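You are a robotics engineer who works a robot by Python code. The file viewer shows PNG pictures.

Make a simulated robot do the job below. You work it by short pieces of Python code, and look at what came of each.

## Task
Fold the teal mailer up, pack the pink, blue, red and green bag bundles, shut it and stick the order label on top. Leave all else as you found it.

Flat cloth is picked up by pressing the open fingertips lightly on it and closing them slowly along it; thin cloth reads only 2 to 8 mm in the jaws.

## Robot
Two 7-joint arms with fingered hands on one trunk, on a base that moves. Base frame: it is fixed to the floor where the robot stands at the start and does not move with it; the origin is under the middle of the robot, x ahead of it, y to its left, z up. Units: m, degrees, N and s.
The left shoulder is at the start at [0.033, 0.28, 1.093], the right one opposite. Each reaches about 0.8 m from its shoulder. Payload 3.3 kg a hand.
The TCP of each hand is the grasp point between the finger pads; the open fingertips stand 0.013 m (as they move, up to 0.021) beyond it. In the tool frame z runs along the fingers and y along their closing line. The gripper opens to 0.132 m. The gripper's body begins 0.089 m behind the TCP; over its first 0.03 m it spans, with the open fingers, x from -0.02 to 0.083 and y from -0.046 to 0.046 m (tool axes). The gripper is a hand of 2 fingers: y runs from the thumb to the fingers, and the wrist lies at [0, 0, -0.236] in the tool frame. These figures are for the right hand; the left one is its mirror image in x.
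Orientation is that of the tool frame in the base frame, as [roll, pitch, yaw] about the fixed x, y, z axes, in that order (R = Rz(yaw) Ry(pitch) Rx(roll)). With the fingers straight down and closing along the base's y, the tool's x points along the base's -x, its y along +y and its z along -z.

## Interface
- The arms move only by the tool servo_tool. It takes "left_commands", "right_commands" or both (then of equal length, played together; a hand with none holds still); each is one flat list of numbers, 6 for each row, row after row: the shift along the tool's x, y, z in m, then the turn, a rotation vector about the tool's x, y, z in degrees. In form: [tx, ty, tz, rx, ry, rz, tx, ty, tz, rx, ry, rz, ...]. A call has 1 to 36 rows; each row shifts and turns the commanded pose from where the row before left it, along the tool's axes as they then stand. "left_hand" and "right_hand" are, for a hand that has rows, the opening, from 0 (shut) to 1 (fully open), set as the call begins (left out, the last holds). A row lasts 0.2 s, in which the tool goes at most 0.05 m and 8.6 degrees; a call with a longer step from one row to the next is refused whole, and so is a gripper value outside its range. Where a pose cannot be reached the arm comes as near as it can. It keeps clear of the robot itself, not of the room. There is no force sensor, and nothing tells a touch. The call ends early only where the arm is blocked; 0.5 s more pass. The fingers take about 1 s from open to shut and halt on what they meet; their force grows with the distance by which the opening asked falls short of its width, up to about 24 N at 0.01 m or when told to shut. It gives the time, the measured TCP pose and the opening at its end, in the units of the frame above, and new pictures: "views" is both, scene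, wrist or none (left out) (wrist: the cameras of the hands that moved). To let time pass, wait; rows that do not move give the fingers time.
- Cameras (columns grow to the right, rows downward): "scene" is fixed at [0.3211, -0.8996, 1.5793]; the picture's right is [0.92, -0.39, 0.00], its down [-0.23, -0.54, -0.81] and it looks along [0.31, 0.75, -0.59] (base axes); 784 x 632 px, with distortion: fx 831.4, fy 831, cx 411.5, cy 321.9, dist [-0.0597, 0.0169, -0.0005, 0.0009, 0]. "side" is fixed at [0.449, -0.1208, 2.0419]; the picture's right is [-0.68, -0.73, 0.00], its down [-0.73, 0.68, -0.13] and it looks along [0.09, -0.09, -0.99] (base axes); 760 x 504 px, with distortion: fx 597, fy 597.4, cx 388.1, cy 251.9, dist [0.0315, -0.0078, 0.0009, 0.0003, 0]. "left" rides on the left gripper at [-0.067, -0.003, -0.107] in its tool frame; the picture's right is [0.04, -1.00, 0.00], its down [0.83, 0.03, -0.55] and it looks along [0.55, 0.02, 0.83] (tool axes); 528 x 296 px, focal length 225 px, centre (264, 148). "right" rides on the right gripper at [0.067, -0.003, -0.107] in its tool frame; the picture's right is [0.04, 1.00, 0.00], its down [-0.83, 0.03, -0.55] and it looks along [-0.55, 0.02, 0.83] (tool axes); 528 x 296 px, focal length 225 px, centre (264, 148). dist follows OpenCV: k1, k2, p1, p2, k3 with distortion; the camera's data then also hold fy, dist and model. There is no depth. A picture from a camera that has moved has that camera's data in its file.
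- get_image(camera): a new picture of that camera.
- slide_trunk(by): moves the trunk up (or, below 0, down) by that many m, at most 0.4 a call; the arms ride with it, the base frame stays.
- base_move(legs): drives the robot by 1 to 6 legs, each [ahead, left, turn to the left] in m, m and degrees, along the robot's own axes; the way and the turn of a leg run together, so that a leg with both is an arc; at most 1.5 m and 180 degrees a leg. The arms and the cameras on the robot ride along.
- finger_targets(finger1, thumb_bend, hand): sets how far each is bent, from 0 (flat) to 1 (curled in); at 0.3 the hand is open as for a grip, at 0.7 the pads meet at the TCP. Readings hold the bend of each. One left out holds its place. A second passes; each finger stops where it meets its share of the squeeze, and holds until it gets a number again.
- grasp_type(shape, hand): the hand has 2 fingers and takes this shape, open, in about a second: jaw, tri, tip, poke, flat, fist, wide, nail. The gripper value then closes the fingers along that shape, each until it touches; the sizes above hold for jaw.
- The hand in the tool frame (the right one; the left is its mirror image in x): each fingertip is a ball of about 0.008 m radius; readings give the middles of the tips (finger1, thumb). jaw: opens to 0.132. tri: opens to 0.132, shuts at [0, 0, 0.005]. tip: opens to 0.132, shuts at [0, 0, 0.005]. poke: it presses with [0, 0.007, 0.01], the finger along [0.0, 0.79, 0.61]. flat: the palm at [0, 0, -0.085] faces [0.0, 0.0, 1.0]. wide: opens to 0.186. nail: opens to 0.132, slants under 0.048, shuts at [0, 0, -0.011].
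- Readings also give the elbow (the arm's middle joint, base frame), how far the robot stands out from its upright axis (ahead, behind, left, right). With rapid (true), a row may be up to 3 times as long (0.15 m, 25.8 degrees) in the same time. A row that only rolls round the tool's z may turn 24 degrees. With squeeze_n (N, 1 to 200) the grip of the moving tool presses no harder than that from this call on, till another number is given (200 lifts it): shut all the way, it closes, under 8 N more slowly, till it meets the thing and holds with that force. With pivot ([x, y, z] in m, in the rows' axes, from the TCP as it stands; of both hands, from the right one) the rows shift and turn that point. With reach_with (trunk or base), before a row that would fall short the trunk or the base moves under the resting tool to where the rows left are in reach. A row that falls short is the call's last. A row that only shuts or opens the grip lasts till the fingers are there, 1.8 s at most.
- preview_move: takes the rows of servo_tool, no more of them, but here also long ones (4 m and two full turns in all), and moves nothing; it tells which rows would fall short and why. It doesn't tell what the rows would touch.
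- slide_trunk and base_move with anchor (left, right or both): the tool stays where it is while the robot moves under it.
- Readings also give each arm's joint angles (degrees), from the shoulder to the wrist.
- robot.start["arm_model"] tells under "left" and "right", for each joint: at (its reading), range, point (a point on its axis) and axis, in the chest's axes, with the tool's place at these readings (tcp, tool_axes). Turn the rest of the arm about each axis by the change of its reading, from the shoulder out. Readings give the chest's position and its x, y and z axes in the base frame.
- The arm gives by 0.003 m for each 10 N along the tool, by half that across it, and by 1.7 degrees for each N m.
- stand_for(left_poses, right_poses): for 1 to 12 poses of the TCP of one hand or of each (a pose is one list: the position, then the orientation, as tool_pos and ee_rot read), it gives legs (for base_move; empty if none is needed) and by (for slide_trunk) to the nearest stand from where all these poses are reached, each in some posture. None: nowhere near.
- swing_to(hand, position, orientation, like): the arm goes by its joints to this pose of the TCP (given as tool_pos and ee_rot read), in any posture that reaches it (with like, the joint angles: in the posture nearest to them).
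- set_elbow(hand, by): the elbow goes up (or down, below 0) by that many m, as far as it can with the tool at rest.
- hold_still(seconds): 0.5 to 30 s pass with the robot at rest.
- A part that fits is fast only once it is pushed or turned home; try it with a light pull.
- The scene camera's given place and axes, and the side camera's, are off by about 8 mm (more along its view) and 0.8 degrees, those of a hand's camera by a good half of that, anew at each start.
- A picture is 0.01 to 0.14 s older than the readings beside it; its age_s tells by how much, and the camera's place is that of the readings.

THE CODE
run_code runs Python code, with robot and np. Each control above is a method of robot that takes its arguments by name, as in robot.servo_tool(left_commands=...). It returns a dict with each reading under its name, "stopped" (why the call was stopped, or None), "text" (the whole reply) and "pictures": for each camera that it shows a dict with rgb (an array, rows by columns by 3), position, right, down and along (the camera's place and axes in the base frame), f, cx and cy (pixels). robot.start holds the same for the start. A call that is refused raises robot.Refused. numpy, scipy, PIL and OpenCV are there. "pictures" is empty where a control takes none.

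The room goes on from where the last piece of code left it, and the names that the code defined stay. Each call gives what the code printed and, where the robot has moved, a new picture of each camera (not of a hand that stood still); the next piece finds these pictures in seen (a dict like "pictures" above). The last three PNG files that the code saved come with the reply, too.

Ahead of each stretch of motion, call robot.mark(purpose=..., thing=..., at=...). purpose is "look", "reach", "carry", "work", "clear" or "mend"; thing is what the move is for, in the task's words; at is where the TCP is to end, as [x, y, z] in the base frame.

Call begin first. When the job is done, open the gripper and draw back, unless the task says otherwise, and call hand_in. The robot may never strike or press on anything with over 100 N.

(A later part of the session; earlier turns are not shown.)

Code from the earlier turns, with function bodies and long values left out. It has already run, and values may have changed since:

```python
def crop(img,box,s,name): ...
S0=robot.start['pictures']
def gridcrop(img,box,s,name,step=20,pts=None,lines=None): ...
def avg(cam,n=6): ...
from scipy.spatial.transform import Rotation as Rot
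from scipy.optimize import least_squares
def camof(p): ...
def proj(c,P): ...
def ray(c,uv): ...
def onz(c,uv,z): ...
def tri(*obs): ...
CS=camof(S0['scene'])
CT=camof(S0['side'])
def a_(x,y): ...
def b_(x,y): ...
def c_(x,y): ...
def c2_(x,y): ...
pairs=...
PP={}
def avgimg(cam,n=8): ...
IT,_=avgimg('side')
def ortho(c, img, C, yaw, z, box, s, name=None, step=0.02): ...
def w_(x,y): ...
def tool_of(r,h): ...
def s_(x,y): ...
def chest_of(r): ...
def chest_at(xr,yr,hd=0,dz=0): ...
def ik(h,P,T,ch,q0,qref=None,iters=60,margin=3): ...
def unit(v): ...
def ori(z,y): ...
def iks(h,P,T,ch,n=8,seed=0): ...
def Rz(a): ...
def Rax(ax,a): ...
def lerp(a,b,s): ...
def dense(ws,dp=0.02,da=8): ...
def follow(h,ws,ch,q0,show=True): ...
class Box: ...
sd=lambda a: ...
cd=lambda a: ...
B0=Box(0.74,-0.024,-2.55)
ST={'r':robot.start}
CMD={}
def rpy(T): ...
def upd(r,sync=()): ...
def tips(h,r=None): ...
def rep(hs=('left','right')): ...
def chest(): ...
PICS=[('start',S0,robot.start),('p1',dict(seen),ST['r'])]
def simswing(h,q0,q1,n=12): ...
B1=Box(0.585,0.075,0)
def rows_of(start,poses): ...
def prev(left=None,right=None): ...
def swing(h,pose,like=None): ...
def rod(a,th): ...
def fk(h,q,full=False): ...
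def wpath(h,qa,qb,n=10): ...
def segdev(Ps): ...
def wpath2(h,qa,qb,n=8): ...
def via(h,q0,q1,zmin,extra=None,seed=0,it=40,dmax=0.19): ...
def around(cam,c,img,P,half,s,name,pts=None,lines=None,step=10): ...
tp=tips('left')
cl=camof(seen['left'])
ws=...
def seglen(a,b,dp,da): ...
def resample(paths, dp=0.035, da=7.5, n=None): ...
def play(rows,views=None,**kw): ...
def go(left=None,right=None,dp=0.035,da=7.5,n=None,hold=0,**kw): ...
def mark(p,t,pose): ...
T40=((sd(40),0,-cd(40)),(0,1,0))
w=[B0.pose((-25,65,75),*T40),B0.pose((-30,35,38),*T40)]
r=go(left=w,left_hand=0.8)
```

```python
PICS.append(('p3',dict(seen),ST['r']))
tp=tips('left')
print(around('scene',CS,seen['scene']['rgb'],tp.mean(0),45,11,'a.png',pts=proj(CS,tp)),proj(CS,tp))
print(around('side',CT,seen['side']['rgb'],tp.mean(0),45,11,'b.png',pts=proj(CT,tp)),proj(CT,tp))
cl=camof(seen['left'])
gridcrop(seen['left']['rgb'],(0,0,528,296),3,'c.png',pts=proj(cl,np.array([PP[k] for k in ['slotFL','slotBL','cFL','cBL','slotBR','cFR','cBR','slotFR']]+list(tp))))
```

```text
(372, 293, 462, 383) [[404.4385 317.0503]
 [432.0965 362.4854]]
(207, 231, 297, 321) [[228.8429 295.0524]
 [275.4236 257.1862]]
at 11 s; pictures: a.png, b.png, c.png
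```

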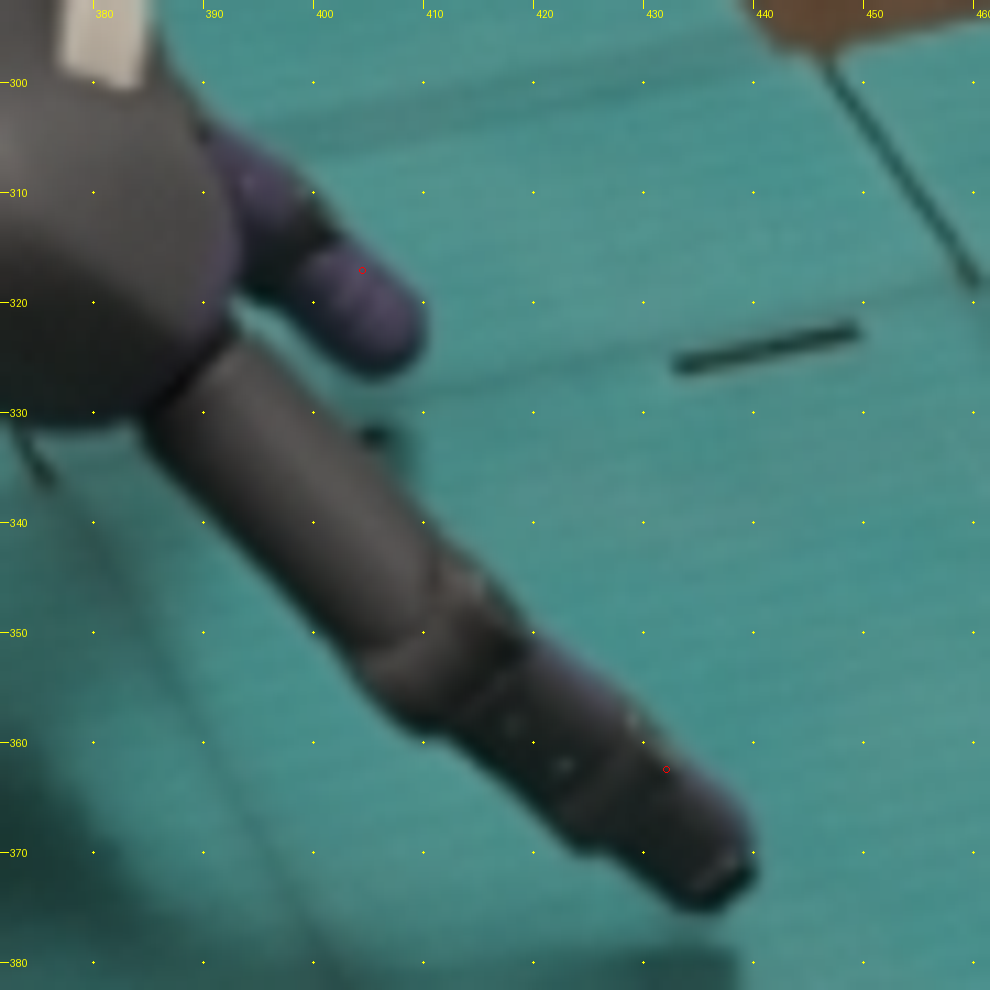

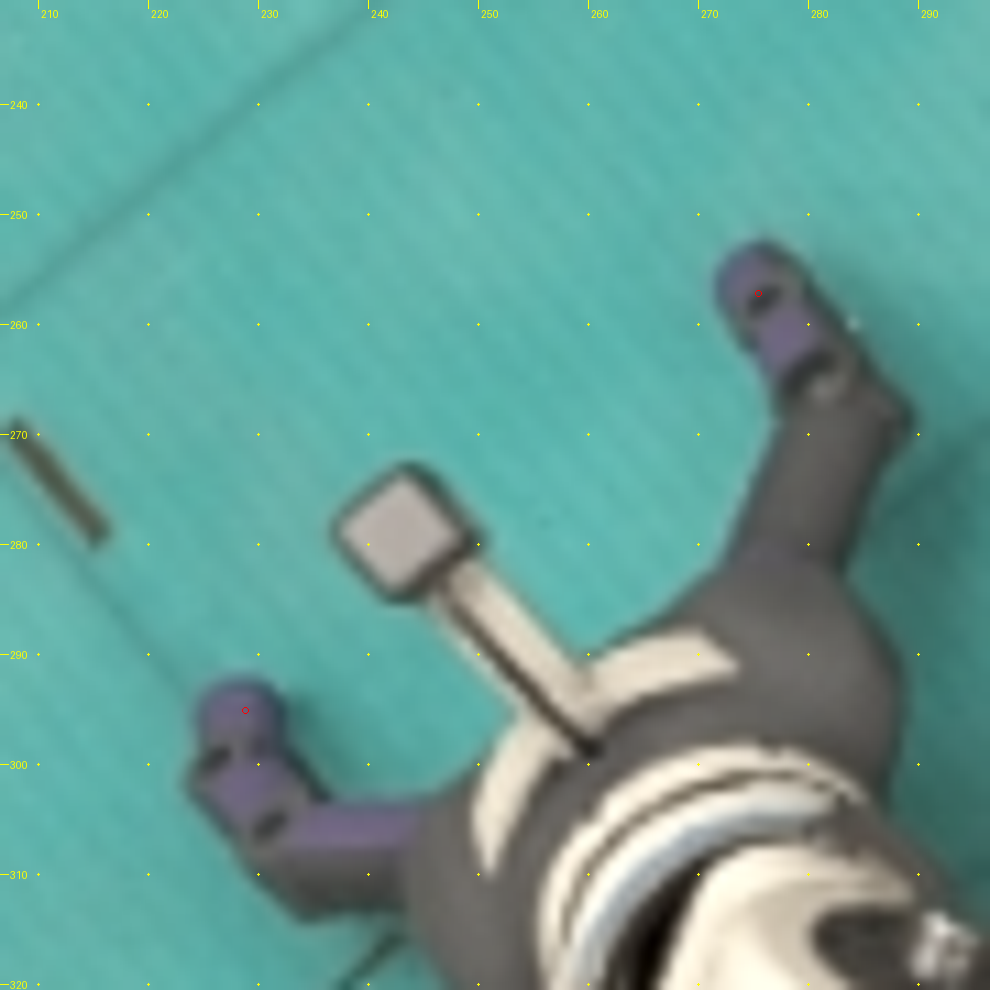

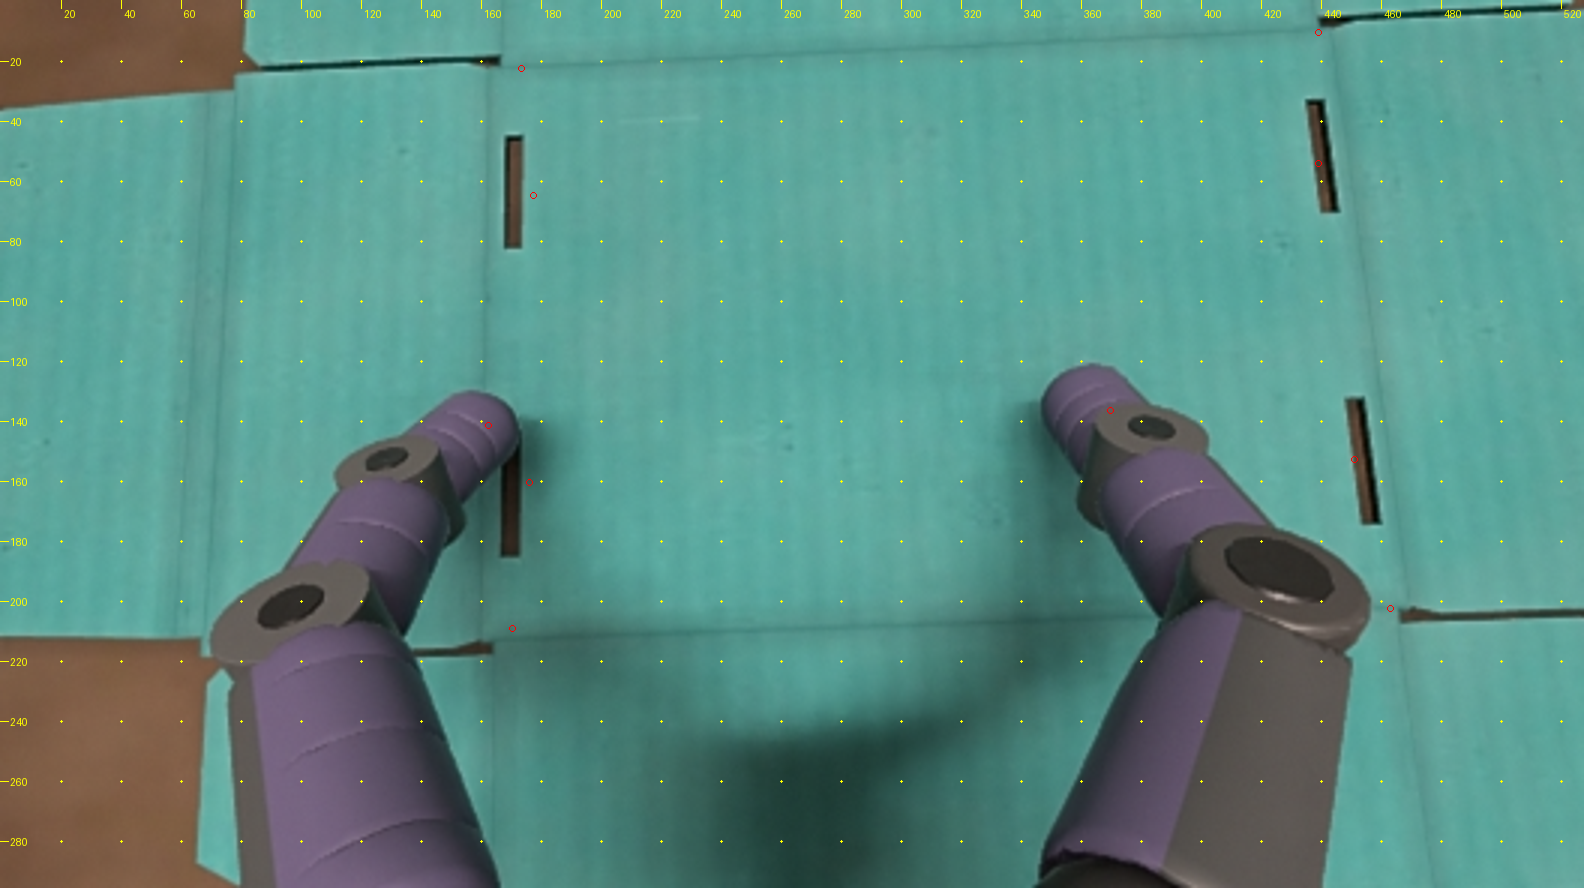

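```python
def adj(c,x,frame=None):
    # x: shift (m) and turn (rad) in the camera's own axes
    d=dict(c);d['pos']=c['pos']+c['R'].T@x[:3];d['R']=Rot.from_rotvec(x[3:6]).as_matrix()@c['R'];return d
def ortn(c):
    d=dict(c);d['R']=Rot.from_matrix(c['R']).as_matrix();return d
CS0,CT0=ortn(camof(S0['scene'])),ortn(camof(S0['side']))
PD={n:(p,r) for n,p,r in PICS}
OBS=[] # (camname, raw cam, point name or 3D, uv, sigma)
for k,(u,v) in pairs.items():
    if v is None or k in('matBL',): continue
    s=0.4 if k.startswith('slot') else 0.8 if k[0]=='c' or k.startswith('lab') else 1.0
    OBS+= [('side',CT0,k,u,s),('scene',CS0,k,v,s)]
def w3(x,y): return (x/3-0.5,y/3-0.5)
def w4(x,y): return (200+x/4-0.5,y/4-0.5)
c3=ortn(camof(PD['p3'][0]['left']));c2=ortn(camof(PD['p2'][0]['left']))
for k,uv in dict(slotFL=(513,191),slotFR=(1322,155),slotBR=(1363,460),cFL=(500,60),cFR=(1319,22),cBL=(492,648),cBR=(1401,616)).items(): OBS.append(('left',c3,k,w3(*uv),1.0))
for k,uv in dict(slotFL=(672,566),cFL=(652,454),inLF=(224,480),inLB=(223,899),earFL=(444,322),earBL=(461,1083),slotBL=(683,805)).items(): OBS.append(('left',c2,k,w4(*uv),1.0))
t3=tips('left',PD['p3'][1]);t2=tips('left',PD['p2'][1])
OBS+=[('left',c3,t3[0],w3(474,432),2),('left',c3,t3[1],w3(1088,409),2),
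 ('scene',CS0,t3[0],(405.3,322.2),0.8),('scene',CS0,t3[1],(434.4,369.3),1.3),('scene',CS0,t2[0],(386,187.8),1.3),('scene',CS0,t2[1],(421,230.5),1.3),
 ('side',CT0,t3[0],(228.5,296.3),0.6),('side',CT0,t3[1],(275.8,256.4),0.6),('side',CT0,t2[0],(105.7,350.2),0.6),('side',CT0,t2[1],(170.7,292.7),0.6)]
FLAT=[k for k in pairs if k[:4] in('slot','dust') or k[:2] in('cF','cB','in') or k[:3] in('lid','ear')]
ZB=[None]
def bundle():
    names=sorted({o[2] for o in OBS if isinstance(o[2],str)});cams=['scene','side','left','right']
    x0=np.r_[np.zeros(24),0.8,np.concatenate([PP[k] for k in names])]
    def f(x):
        res=[];Pn={k:x[25+3*i:28+3*i] for i,k in enumerate(names)}
        for cn,c,k,uv,s in OBS:
            i=cams.index(cn);P=Pn[k] if isinstance(k,str) else k
            res+=list((proj(adj(c,x[6*i:6*i+6]),P)[0]-uv)/s)
        for i in range(4):
            sc=1 if i<2 else 0.55
            res+=list(x[6*i:6*i+3]/(np.array([.005,.005,.009])*sc))+list(x[6*i+3:6*i+6]/(np.radians(0.5)*sc))
        res+=[(Pn[k][2]-x[24])/0.0003 for k in FLAT if k in Pn]
        if ZB[0]: res.append((x[24]-ZB[0])/0.0004)
        return np.array(res)
    r=least_squares(f,x0,x_scale=0.001,loss='soft_l1',f_scale=2)
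    cov=np.linalg.inv(r.jac.T@r.jac)
    for i,c in enumerate(cams): CAL[c]=r.x[6*i:6*i+6];print(c,(CAL[c][:3]*1000).round(1),np.degrees(CAL[c][3:]).round(2))
    print('zB',r.x[24],'+-',cov[24,24]**.5,'rms',np.sqrt(np.mean(r.fun**2)))
    for i,k in enumerate(names): PP[k]=r.x[25+3*i:28+3*i]
    for j,o in enumerate(OBS):
        if np.abs(r.fun[2*j:2*j+2]).max()>2: print('  out',o[0],o[2],r.fun[2*j:2*j+2]*o[4])
    return r
CAL={}
rb=bundle()
CS=adj(CS0,CAL['scene']);CT=adj(CT0,CAL['side'])
C0=np.mean([PP[k] for k in ['slotFL','slotBL','slotFR','slotBR']],0)
ey=(PP['slotFL']+PP['slotBL']-PP['slotFR']-PP['slotBR']);print(C0,np.degrees(np.arctan2(-ey[0],ey[1])),np.linalg.norm(ey)/2)
for k in PP: print(k,PP[k])
```

```text
scene [-1.2 -6.3  2. ] [-0.06  0.05  0.27]
side [-1.6  0.9  2. ] [-0.03 -0.01 -0.  ]
left [ 2.5 -0.1 -3.4] [-0.05 -0.05 -0.34]
right [ 0. -0.  0.] [-0. -0.  0.]
zB 0.8100857851232304 +- 0.0011743814397953375 rms 0.363591269775211
  out side [0.7163 0.0696 0.8329] [ 0.7121 -1.3614]
[ 0.7374 -0.0238  0.8101] -2.494900774539415 0.19417550215900406
slotFL [0.7779 0.0717 0.8101]
slotBL [0.7053 0.0748 0.8101]
slotFR [ 0.7695 -0.1222  0.8101]
slotBR [ 0.6968 -0.1193  0.8101]
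cFL [0.813  0.074  0.8101]
cBL [0.6703 0.0799 0.8101]
cFR [ 0.8038 -0.1275  0.81  ]
cBR [ 0.6622 -0.1218  0.8101]
inLF [0.8111 0.2078 0.8101]
inLB [0.6839 0.2126 0.8101]
inRF [ 0.7898 -0.2611  0.8101]
dustL [0.5016 0.1325 0.8101]
dustR [ 0.4897 -0.1607  0.8101]
lidL [0.4744 0.0806 0.8101]
lidR [ 0.4657 -0.1052  0.8101]
earFL [0.8592 0.136  0.8101]
earFR [ 0.8443 -0.1944  0.8101]
earBL [0.6297 0.1454 0.8101]
lab1 [ 0.6573 -0.2357  0.8827]
lab2 [ 0.6647 -0.3122  0.8835]
lab3 [ 0.5434 -0.2479  0.8829]
lab4 [ 0.5519 -0.3245  0.8842]
matBL [0.4374 0.2152 0.7858]
pinkL [ 0.498  -0.1925  0.9099]
pinkR [ 0.5046 -0.3426  0.9118]
redB [ 0.5132 -0.386   0.9143]
redF [ 0.6623 -0.377   0.9123]
blueB [ 0.5717 -0.3598  0.9127]
blueF [ 0.7208 -0.3504  0.9113]
greenL [ 0.9146 -0.1196  0.9105]
greenR [ 0.9278 -0.2664  0.913 ]
purpL [ 0.9058 -0.2856  0.9108]
purpR [ 0.9105 -0.4327  0.9154]
blkL [ 0.7696 -0.292   0.912 ]
blkR [ 0.7768 -0.439   0.912 ]
at 11 s; pictures: none, as the robot has not moved
```

```python
ZT=0.8101
B0=Box(0.7375,-0.0238,-2.5,ZT)
def wcam(h,pic=None): return adj(ortn(camof(pic or seen[h])),CAL[h])
def shift(pose,d): return (pose[0]+np.array(d,float),pose[1])
p0=CMD['left']
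tgt=(np.array([p0[0][0],p0[0][1],0.8235]),p0[1])
r=go(left=[tgt],dp=0.008);rep(['left']);print(tips('left'))
for i in range(3):
    r=go(left=[shift(CMD['left'],[0,0,-0.0015])]);rep(['left']);print(CMD['left'][0][2],tips('left')[:,2])
    if tool_of(r,'left')[0][2]-CMD['left'][0][2]>0.0014: break
```

```text
left [0.7114 0.0114 0.8253]  dev mm [-0.2 -0.9  1.8] deg [ 0.3 -0.1  0. ] gap 0.1042 q [95.0, -10.4, -99.6, 53.1, -62.6, -28.1, -122.6] tips [[0.0001, 0.0595, 0.0062], [0.0006, -0.0618, 0.0045]]
[[ 0.718   0.0707  0.8208]
 [ 0.7111 -0.0504  0.8211]]
left [0.7107 0.0109 0.8257]  dev mm [-0.9 -1.4  3.7] deg [-0.  -0.4 -0. ] gap 0.1034 q [94.9, -10.1, -99.7, 53.8, -62.0, -28.3, -122.6] tips [[0.0003, 0.0615, 0.0048], [0.0001, -0.0616, 0.0032]]
0.8220000000000001 [0.8219 0.8232]
at 13 s; pictures: scene, left, side
```

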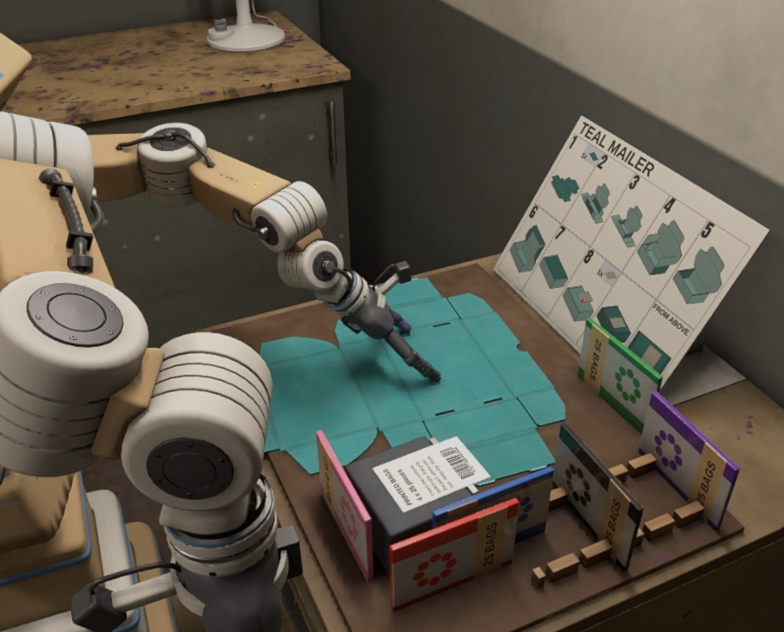

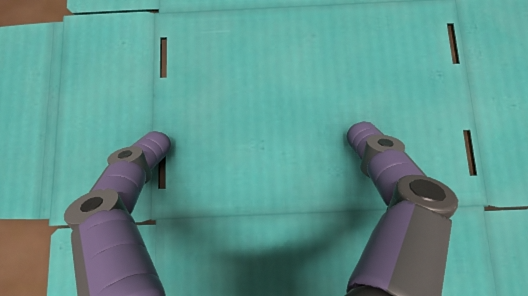

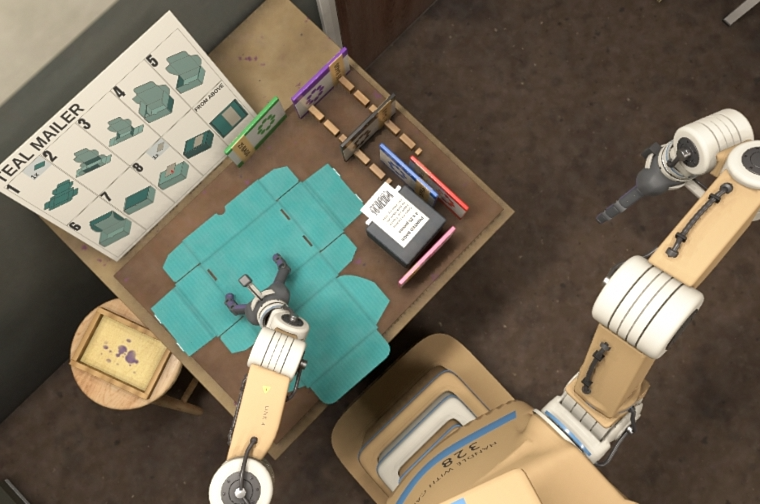

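```python
def rigid(pose,Ba,Bb):
    R=Bb.R@Ba.R.T;return (Bb.c+R@(pose[0]-Ba.c),R@pose[1])
pc=shift(CMD['left'],[0,0,0.0007])
B1=Box(0.585,0.075,0,ZT)
Bm=Box(0.725,0.040,-1.5,ZT)
mark('work','teal mailer',rigid(pc,B0,B1))
r=go(left=[rigid(pc,B0,Bm)],dp=0.014);rep(['left'])
```

```text
left [0.6977 0.0734 0.8257]  dev mm [-0.8 -2.2  3. ] deg [-0.1 -0.3 -0.2] gap 0.1101 q [95.7, 3.7, -98.9, 73.4, -65.3, -32.6, -116.2] tips [[-0.0003, 0.0654, 0.0051], [0.0003, -0.062, 0.0041]]
at 14 s; pictures: scene, left, side
```

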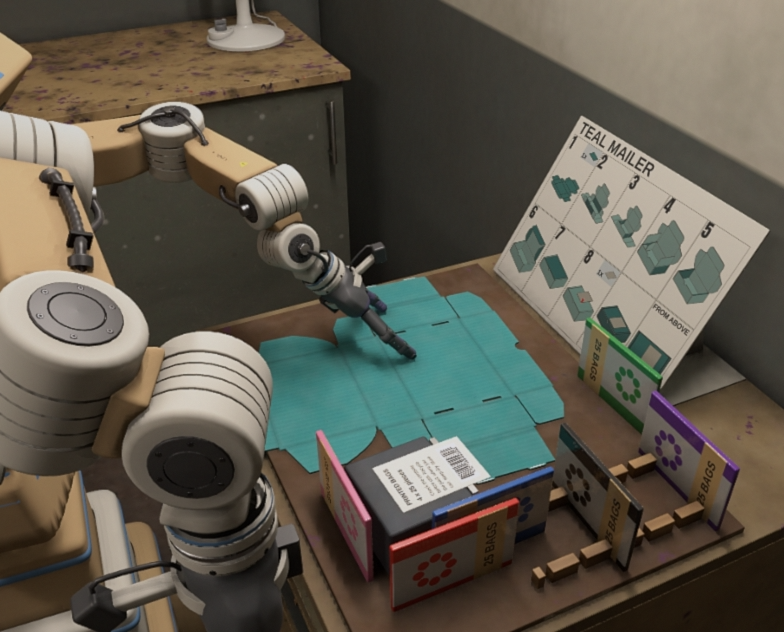

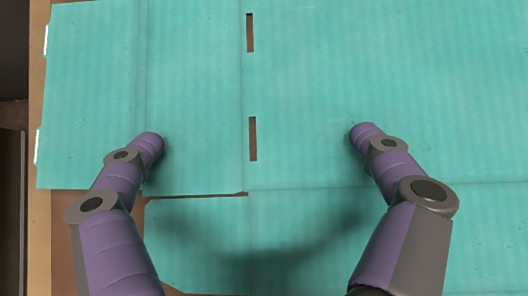

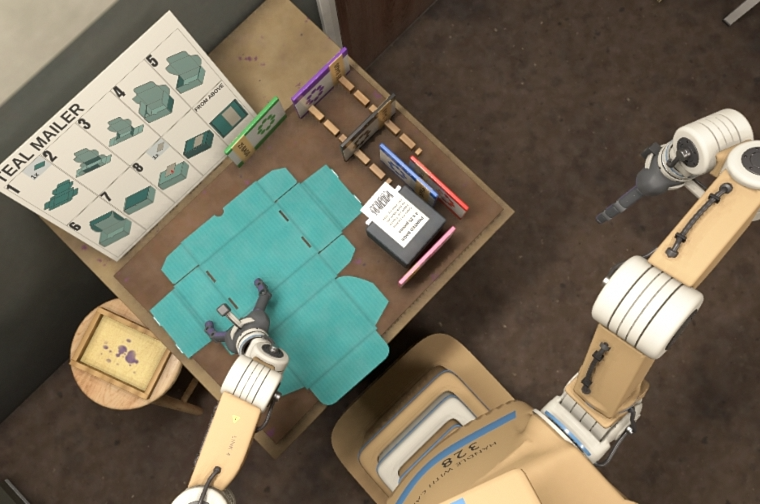

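```python
T24=((sd(22),0,-cd(22)),(0,1,0))
B0=Box(0.736,-0.0215,-2.3,ZT)
pw=B0.pose((-97,15,-4),*T24)
mark('mend','teal mailer',pw)
r=upd(robot.grasp_type(shape='wide',hand='left'));rep(['left']);print(r['text'])
B1=Box(0.585,0.075,0,ZT)
prev(left=[shift(pw,[0,0,0.015]),pw,rigid(pw,B0,Bm),rigid(pw,B0,B1)]);
```

```text
left [0.6978 0.0757 0.8223]  dev mm [-0.7  0.1 -0.4] deg [ 0.1  0.1 -0.1] gap 0.1853 q [95.5, 3.8, -99.1, 73.3, -65.3, -32.5, -116.4] tips [[0.0, 0.101, -0.0111], [-0.0007, -0.0999, -0.0142]]
clock: 15.1
left_tool_pos: [0.6978, 0.0757, 0.8223]
left_ee_rot: [179.9, 39.9, 178.3]
left_finger_gap: 0.1853
left_shape: wide
left_bend: [0.04, 0.0]
left_fingertips: [[0.0, 0.101, -0.0111], [-0.0007, -0.0999, -0.0142]]
left_joint angles: [95.5, 3.8, -99.1, 73.3, -65.3, -32.5, -116.4]
left_elbow: [0.437, 0.2725, 1.0983]
right_tool_pos: [0.342, -0.5726, 1.0714]
right_ee_rot: [179.9, -0.1, -179.9]
right_finger_gap: 0.1317
right_shape: jaw
right_bend: [0.3, 0.3]
right_fingertips: [[0.0001, 0.0738, 0.005], [-0.0004, -0.0735, 0.0045]]
right_joint angles: [159.0, 8.4, 95.2, 90.4, 66.5, 63.8, 69.8]
right_elbow: [0.2637, -0.3494, 1.3499]
trunk travel left (down, up): [-0.375, 0.386]
robot x, y, heading: [0.1079, 0.001, -0.3]
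stands out: [0.598, 0.296, 0.338, 0.657]
chest position: [0.1256, -0.0005, 1.0931]
chest axes: [[0.9978, 0.0011, -0.0668], [-0.001, 1.0, 0.0014], [0.0668, -0.0013, 0.9978]]
every row is in reach
left fingertips at the last pose, as now bent (base frame): [[0.484, 0.191, 0.816], [0.483, -0.01, 0.819]]
at 15 s; pictures: scene, left, side
```

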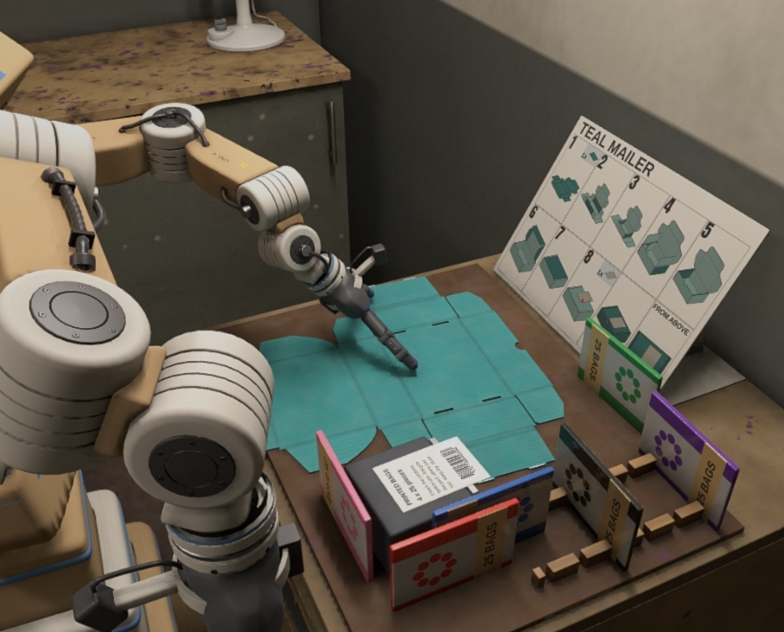

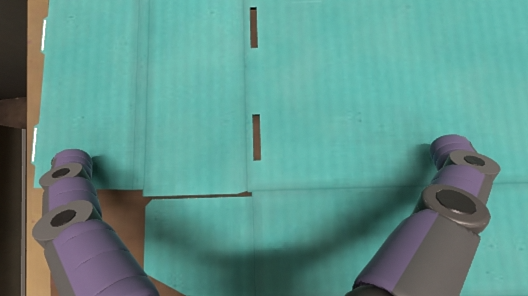

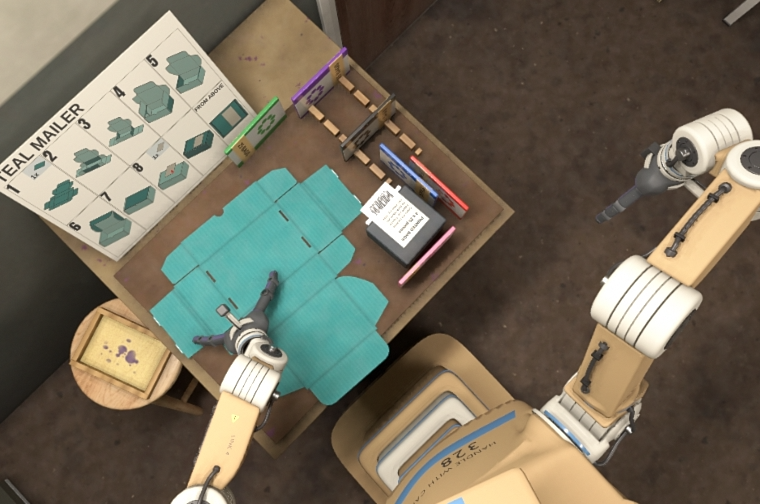

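```python
pw=B0.pose((-97,15,-1.5),*T24)
r=go(left=[shift(pw,[0.004,0.01,0.012]),pw],dp=[0.03,0.008]);rep(['left']);print(tips('left'))
r=go(left=[shift(pw,[0,0,-0.0035])]);rep(['left']);print(tips('left'))
```

```text
left [ 0.6396 -0.0024  0.8073]  dev mm [-0.1  0.2 -1.3] deg [ 0.4  0.2 -0.1] gap 0.1853 q [96.6, -17.3, -96.3, 43.4, -75.7, -11.8, -122.2] tips [[0.0006, 0.1023, -0.0122], [0.0002, -0.1001, -0.0154]]
[[ 0.6387  0.0999  0.8191]
 [ 0.6296 -0.1023  0.8209]]
left [ 0.6396 -0.0036  0.8061]  dev mm [-0.1 -1.   1. ] deg [ 0.5 -0.  -0. ] gap 0.1853 q [96.5, -17.3, -96.5, 43.3, -75.5, -11.9, -122.3] tips [[0.0002, 0.1027, -0.0131], [-0.0001, -0.1024, -0.0154]]
[[ 0.6387  0.0991  0.819 ]
 [ 0.6298 -0.1058  0.8196]]
at 17 s; pictures: scene, left, side
```

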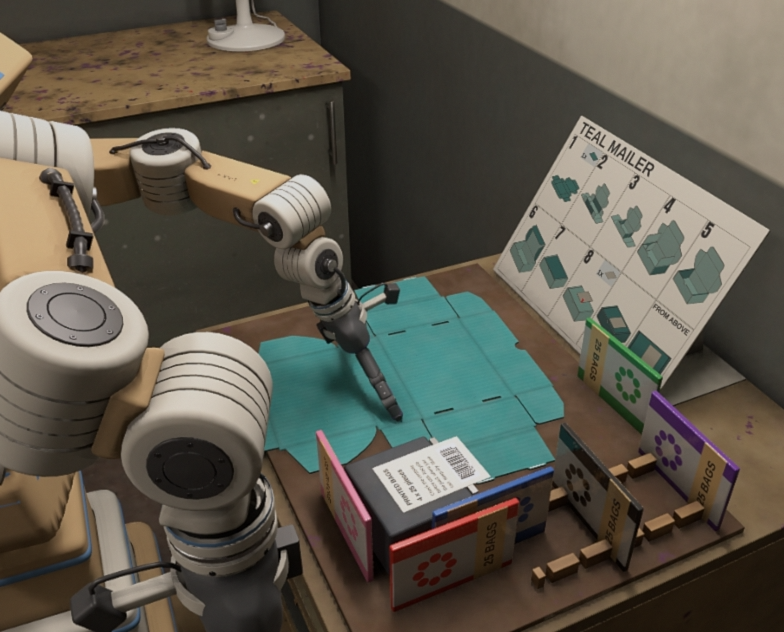

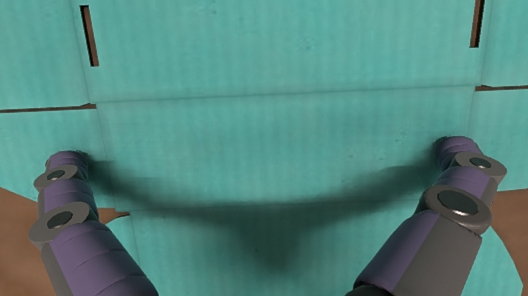

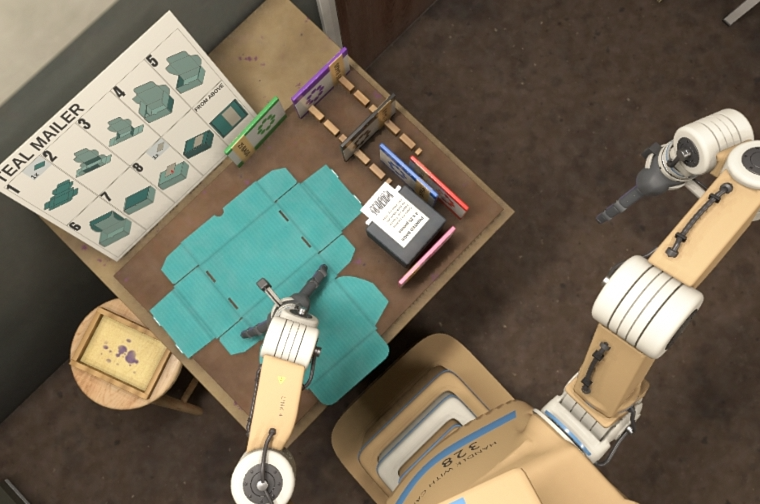

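```python
pc=shift(pw,[0,0,-0.005])
mark('work','teal mailer',rigid(pc,B0,B1))
r=go(left=[pc,rigid(pc,B0,Bm)],dp=[0.002,0.013]);rep(['left']);print(tips('left'))
```

```text
left [0.6288 0.054  0.8078]  dev mm [ 0.4 -3.5  4.2] deg [ 0.6 -0.2 -0.1] gap 0.1822 q [99.0, -2.8, -99.0, 68.4, -76.0, -12.7, -110.9] tips [[0.0, 0.0991, -0.0115], [0.0, -0.1007, -0.0141]]
[[ 0.6273  0.1531  0.8196]
 [ 0.6206 -0.0466  0.8197]]
at 19 s; pictures: scene, left, side
```

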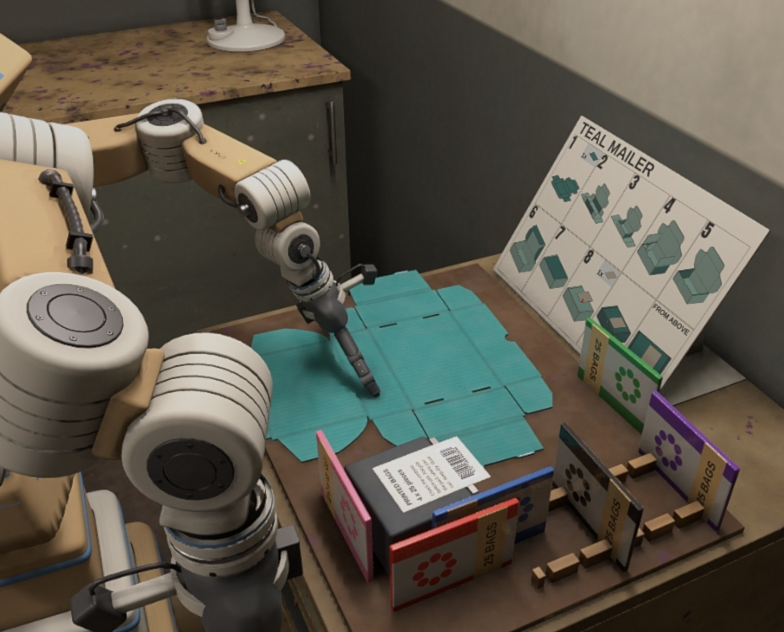

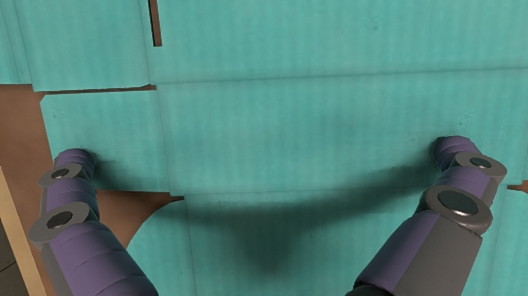

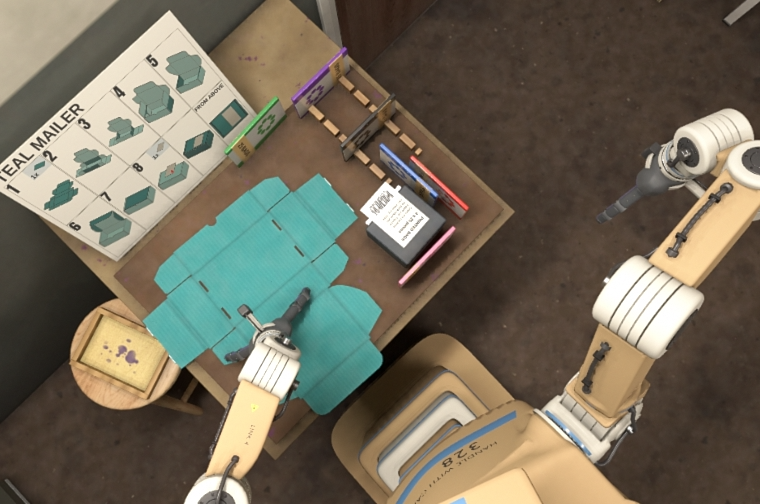

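```python
PICS.append(('p5',dict(seen),ST['r']))
Bi=Box(0.7375,-0.0238,-2.5,ZT)
ortho(CT,IT,Bi.c,np.radians(Bi.yaw),ZT,(-0.34,0.16,-0.26,0.26),2500,'a.png',step=0.01*2)
ortho(wcam('left',PD['p3'][0]['left']),PD['p3'][0]['left']['rgb'],Bi.c,np.radians(Bi.yaw),ZT,(-0.14,0.10,-0.17,0.24),3600,'b.png',step=0.01)
ortho(wcam('left',PD['p2'][0]['left']),PD['p2'][0]['left']['rgb'],Bi.c,np.radians(Bi.yaw),ZT,(-0.14,0.15,-0.11,0.25),4000,'c.png',step=0.01);
```

```text
at 19 s; pictures: a.png, b.png, c.png
```

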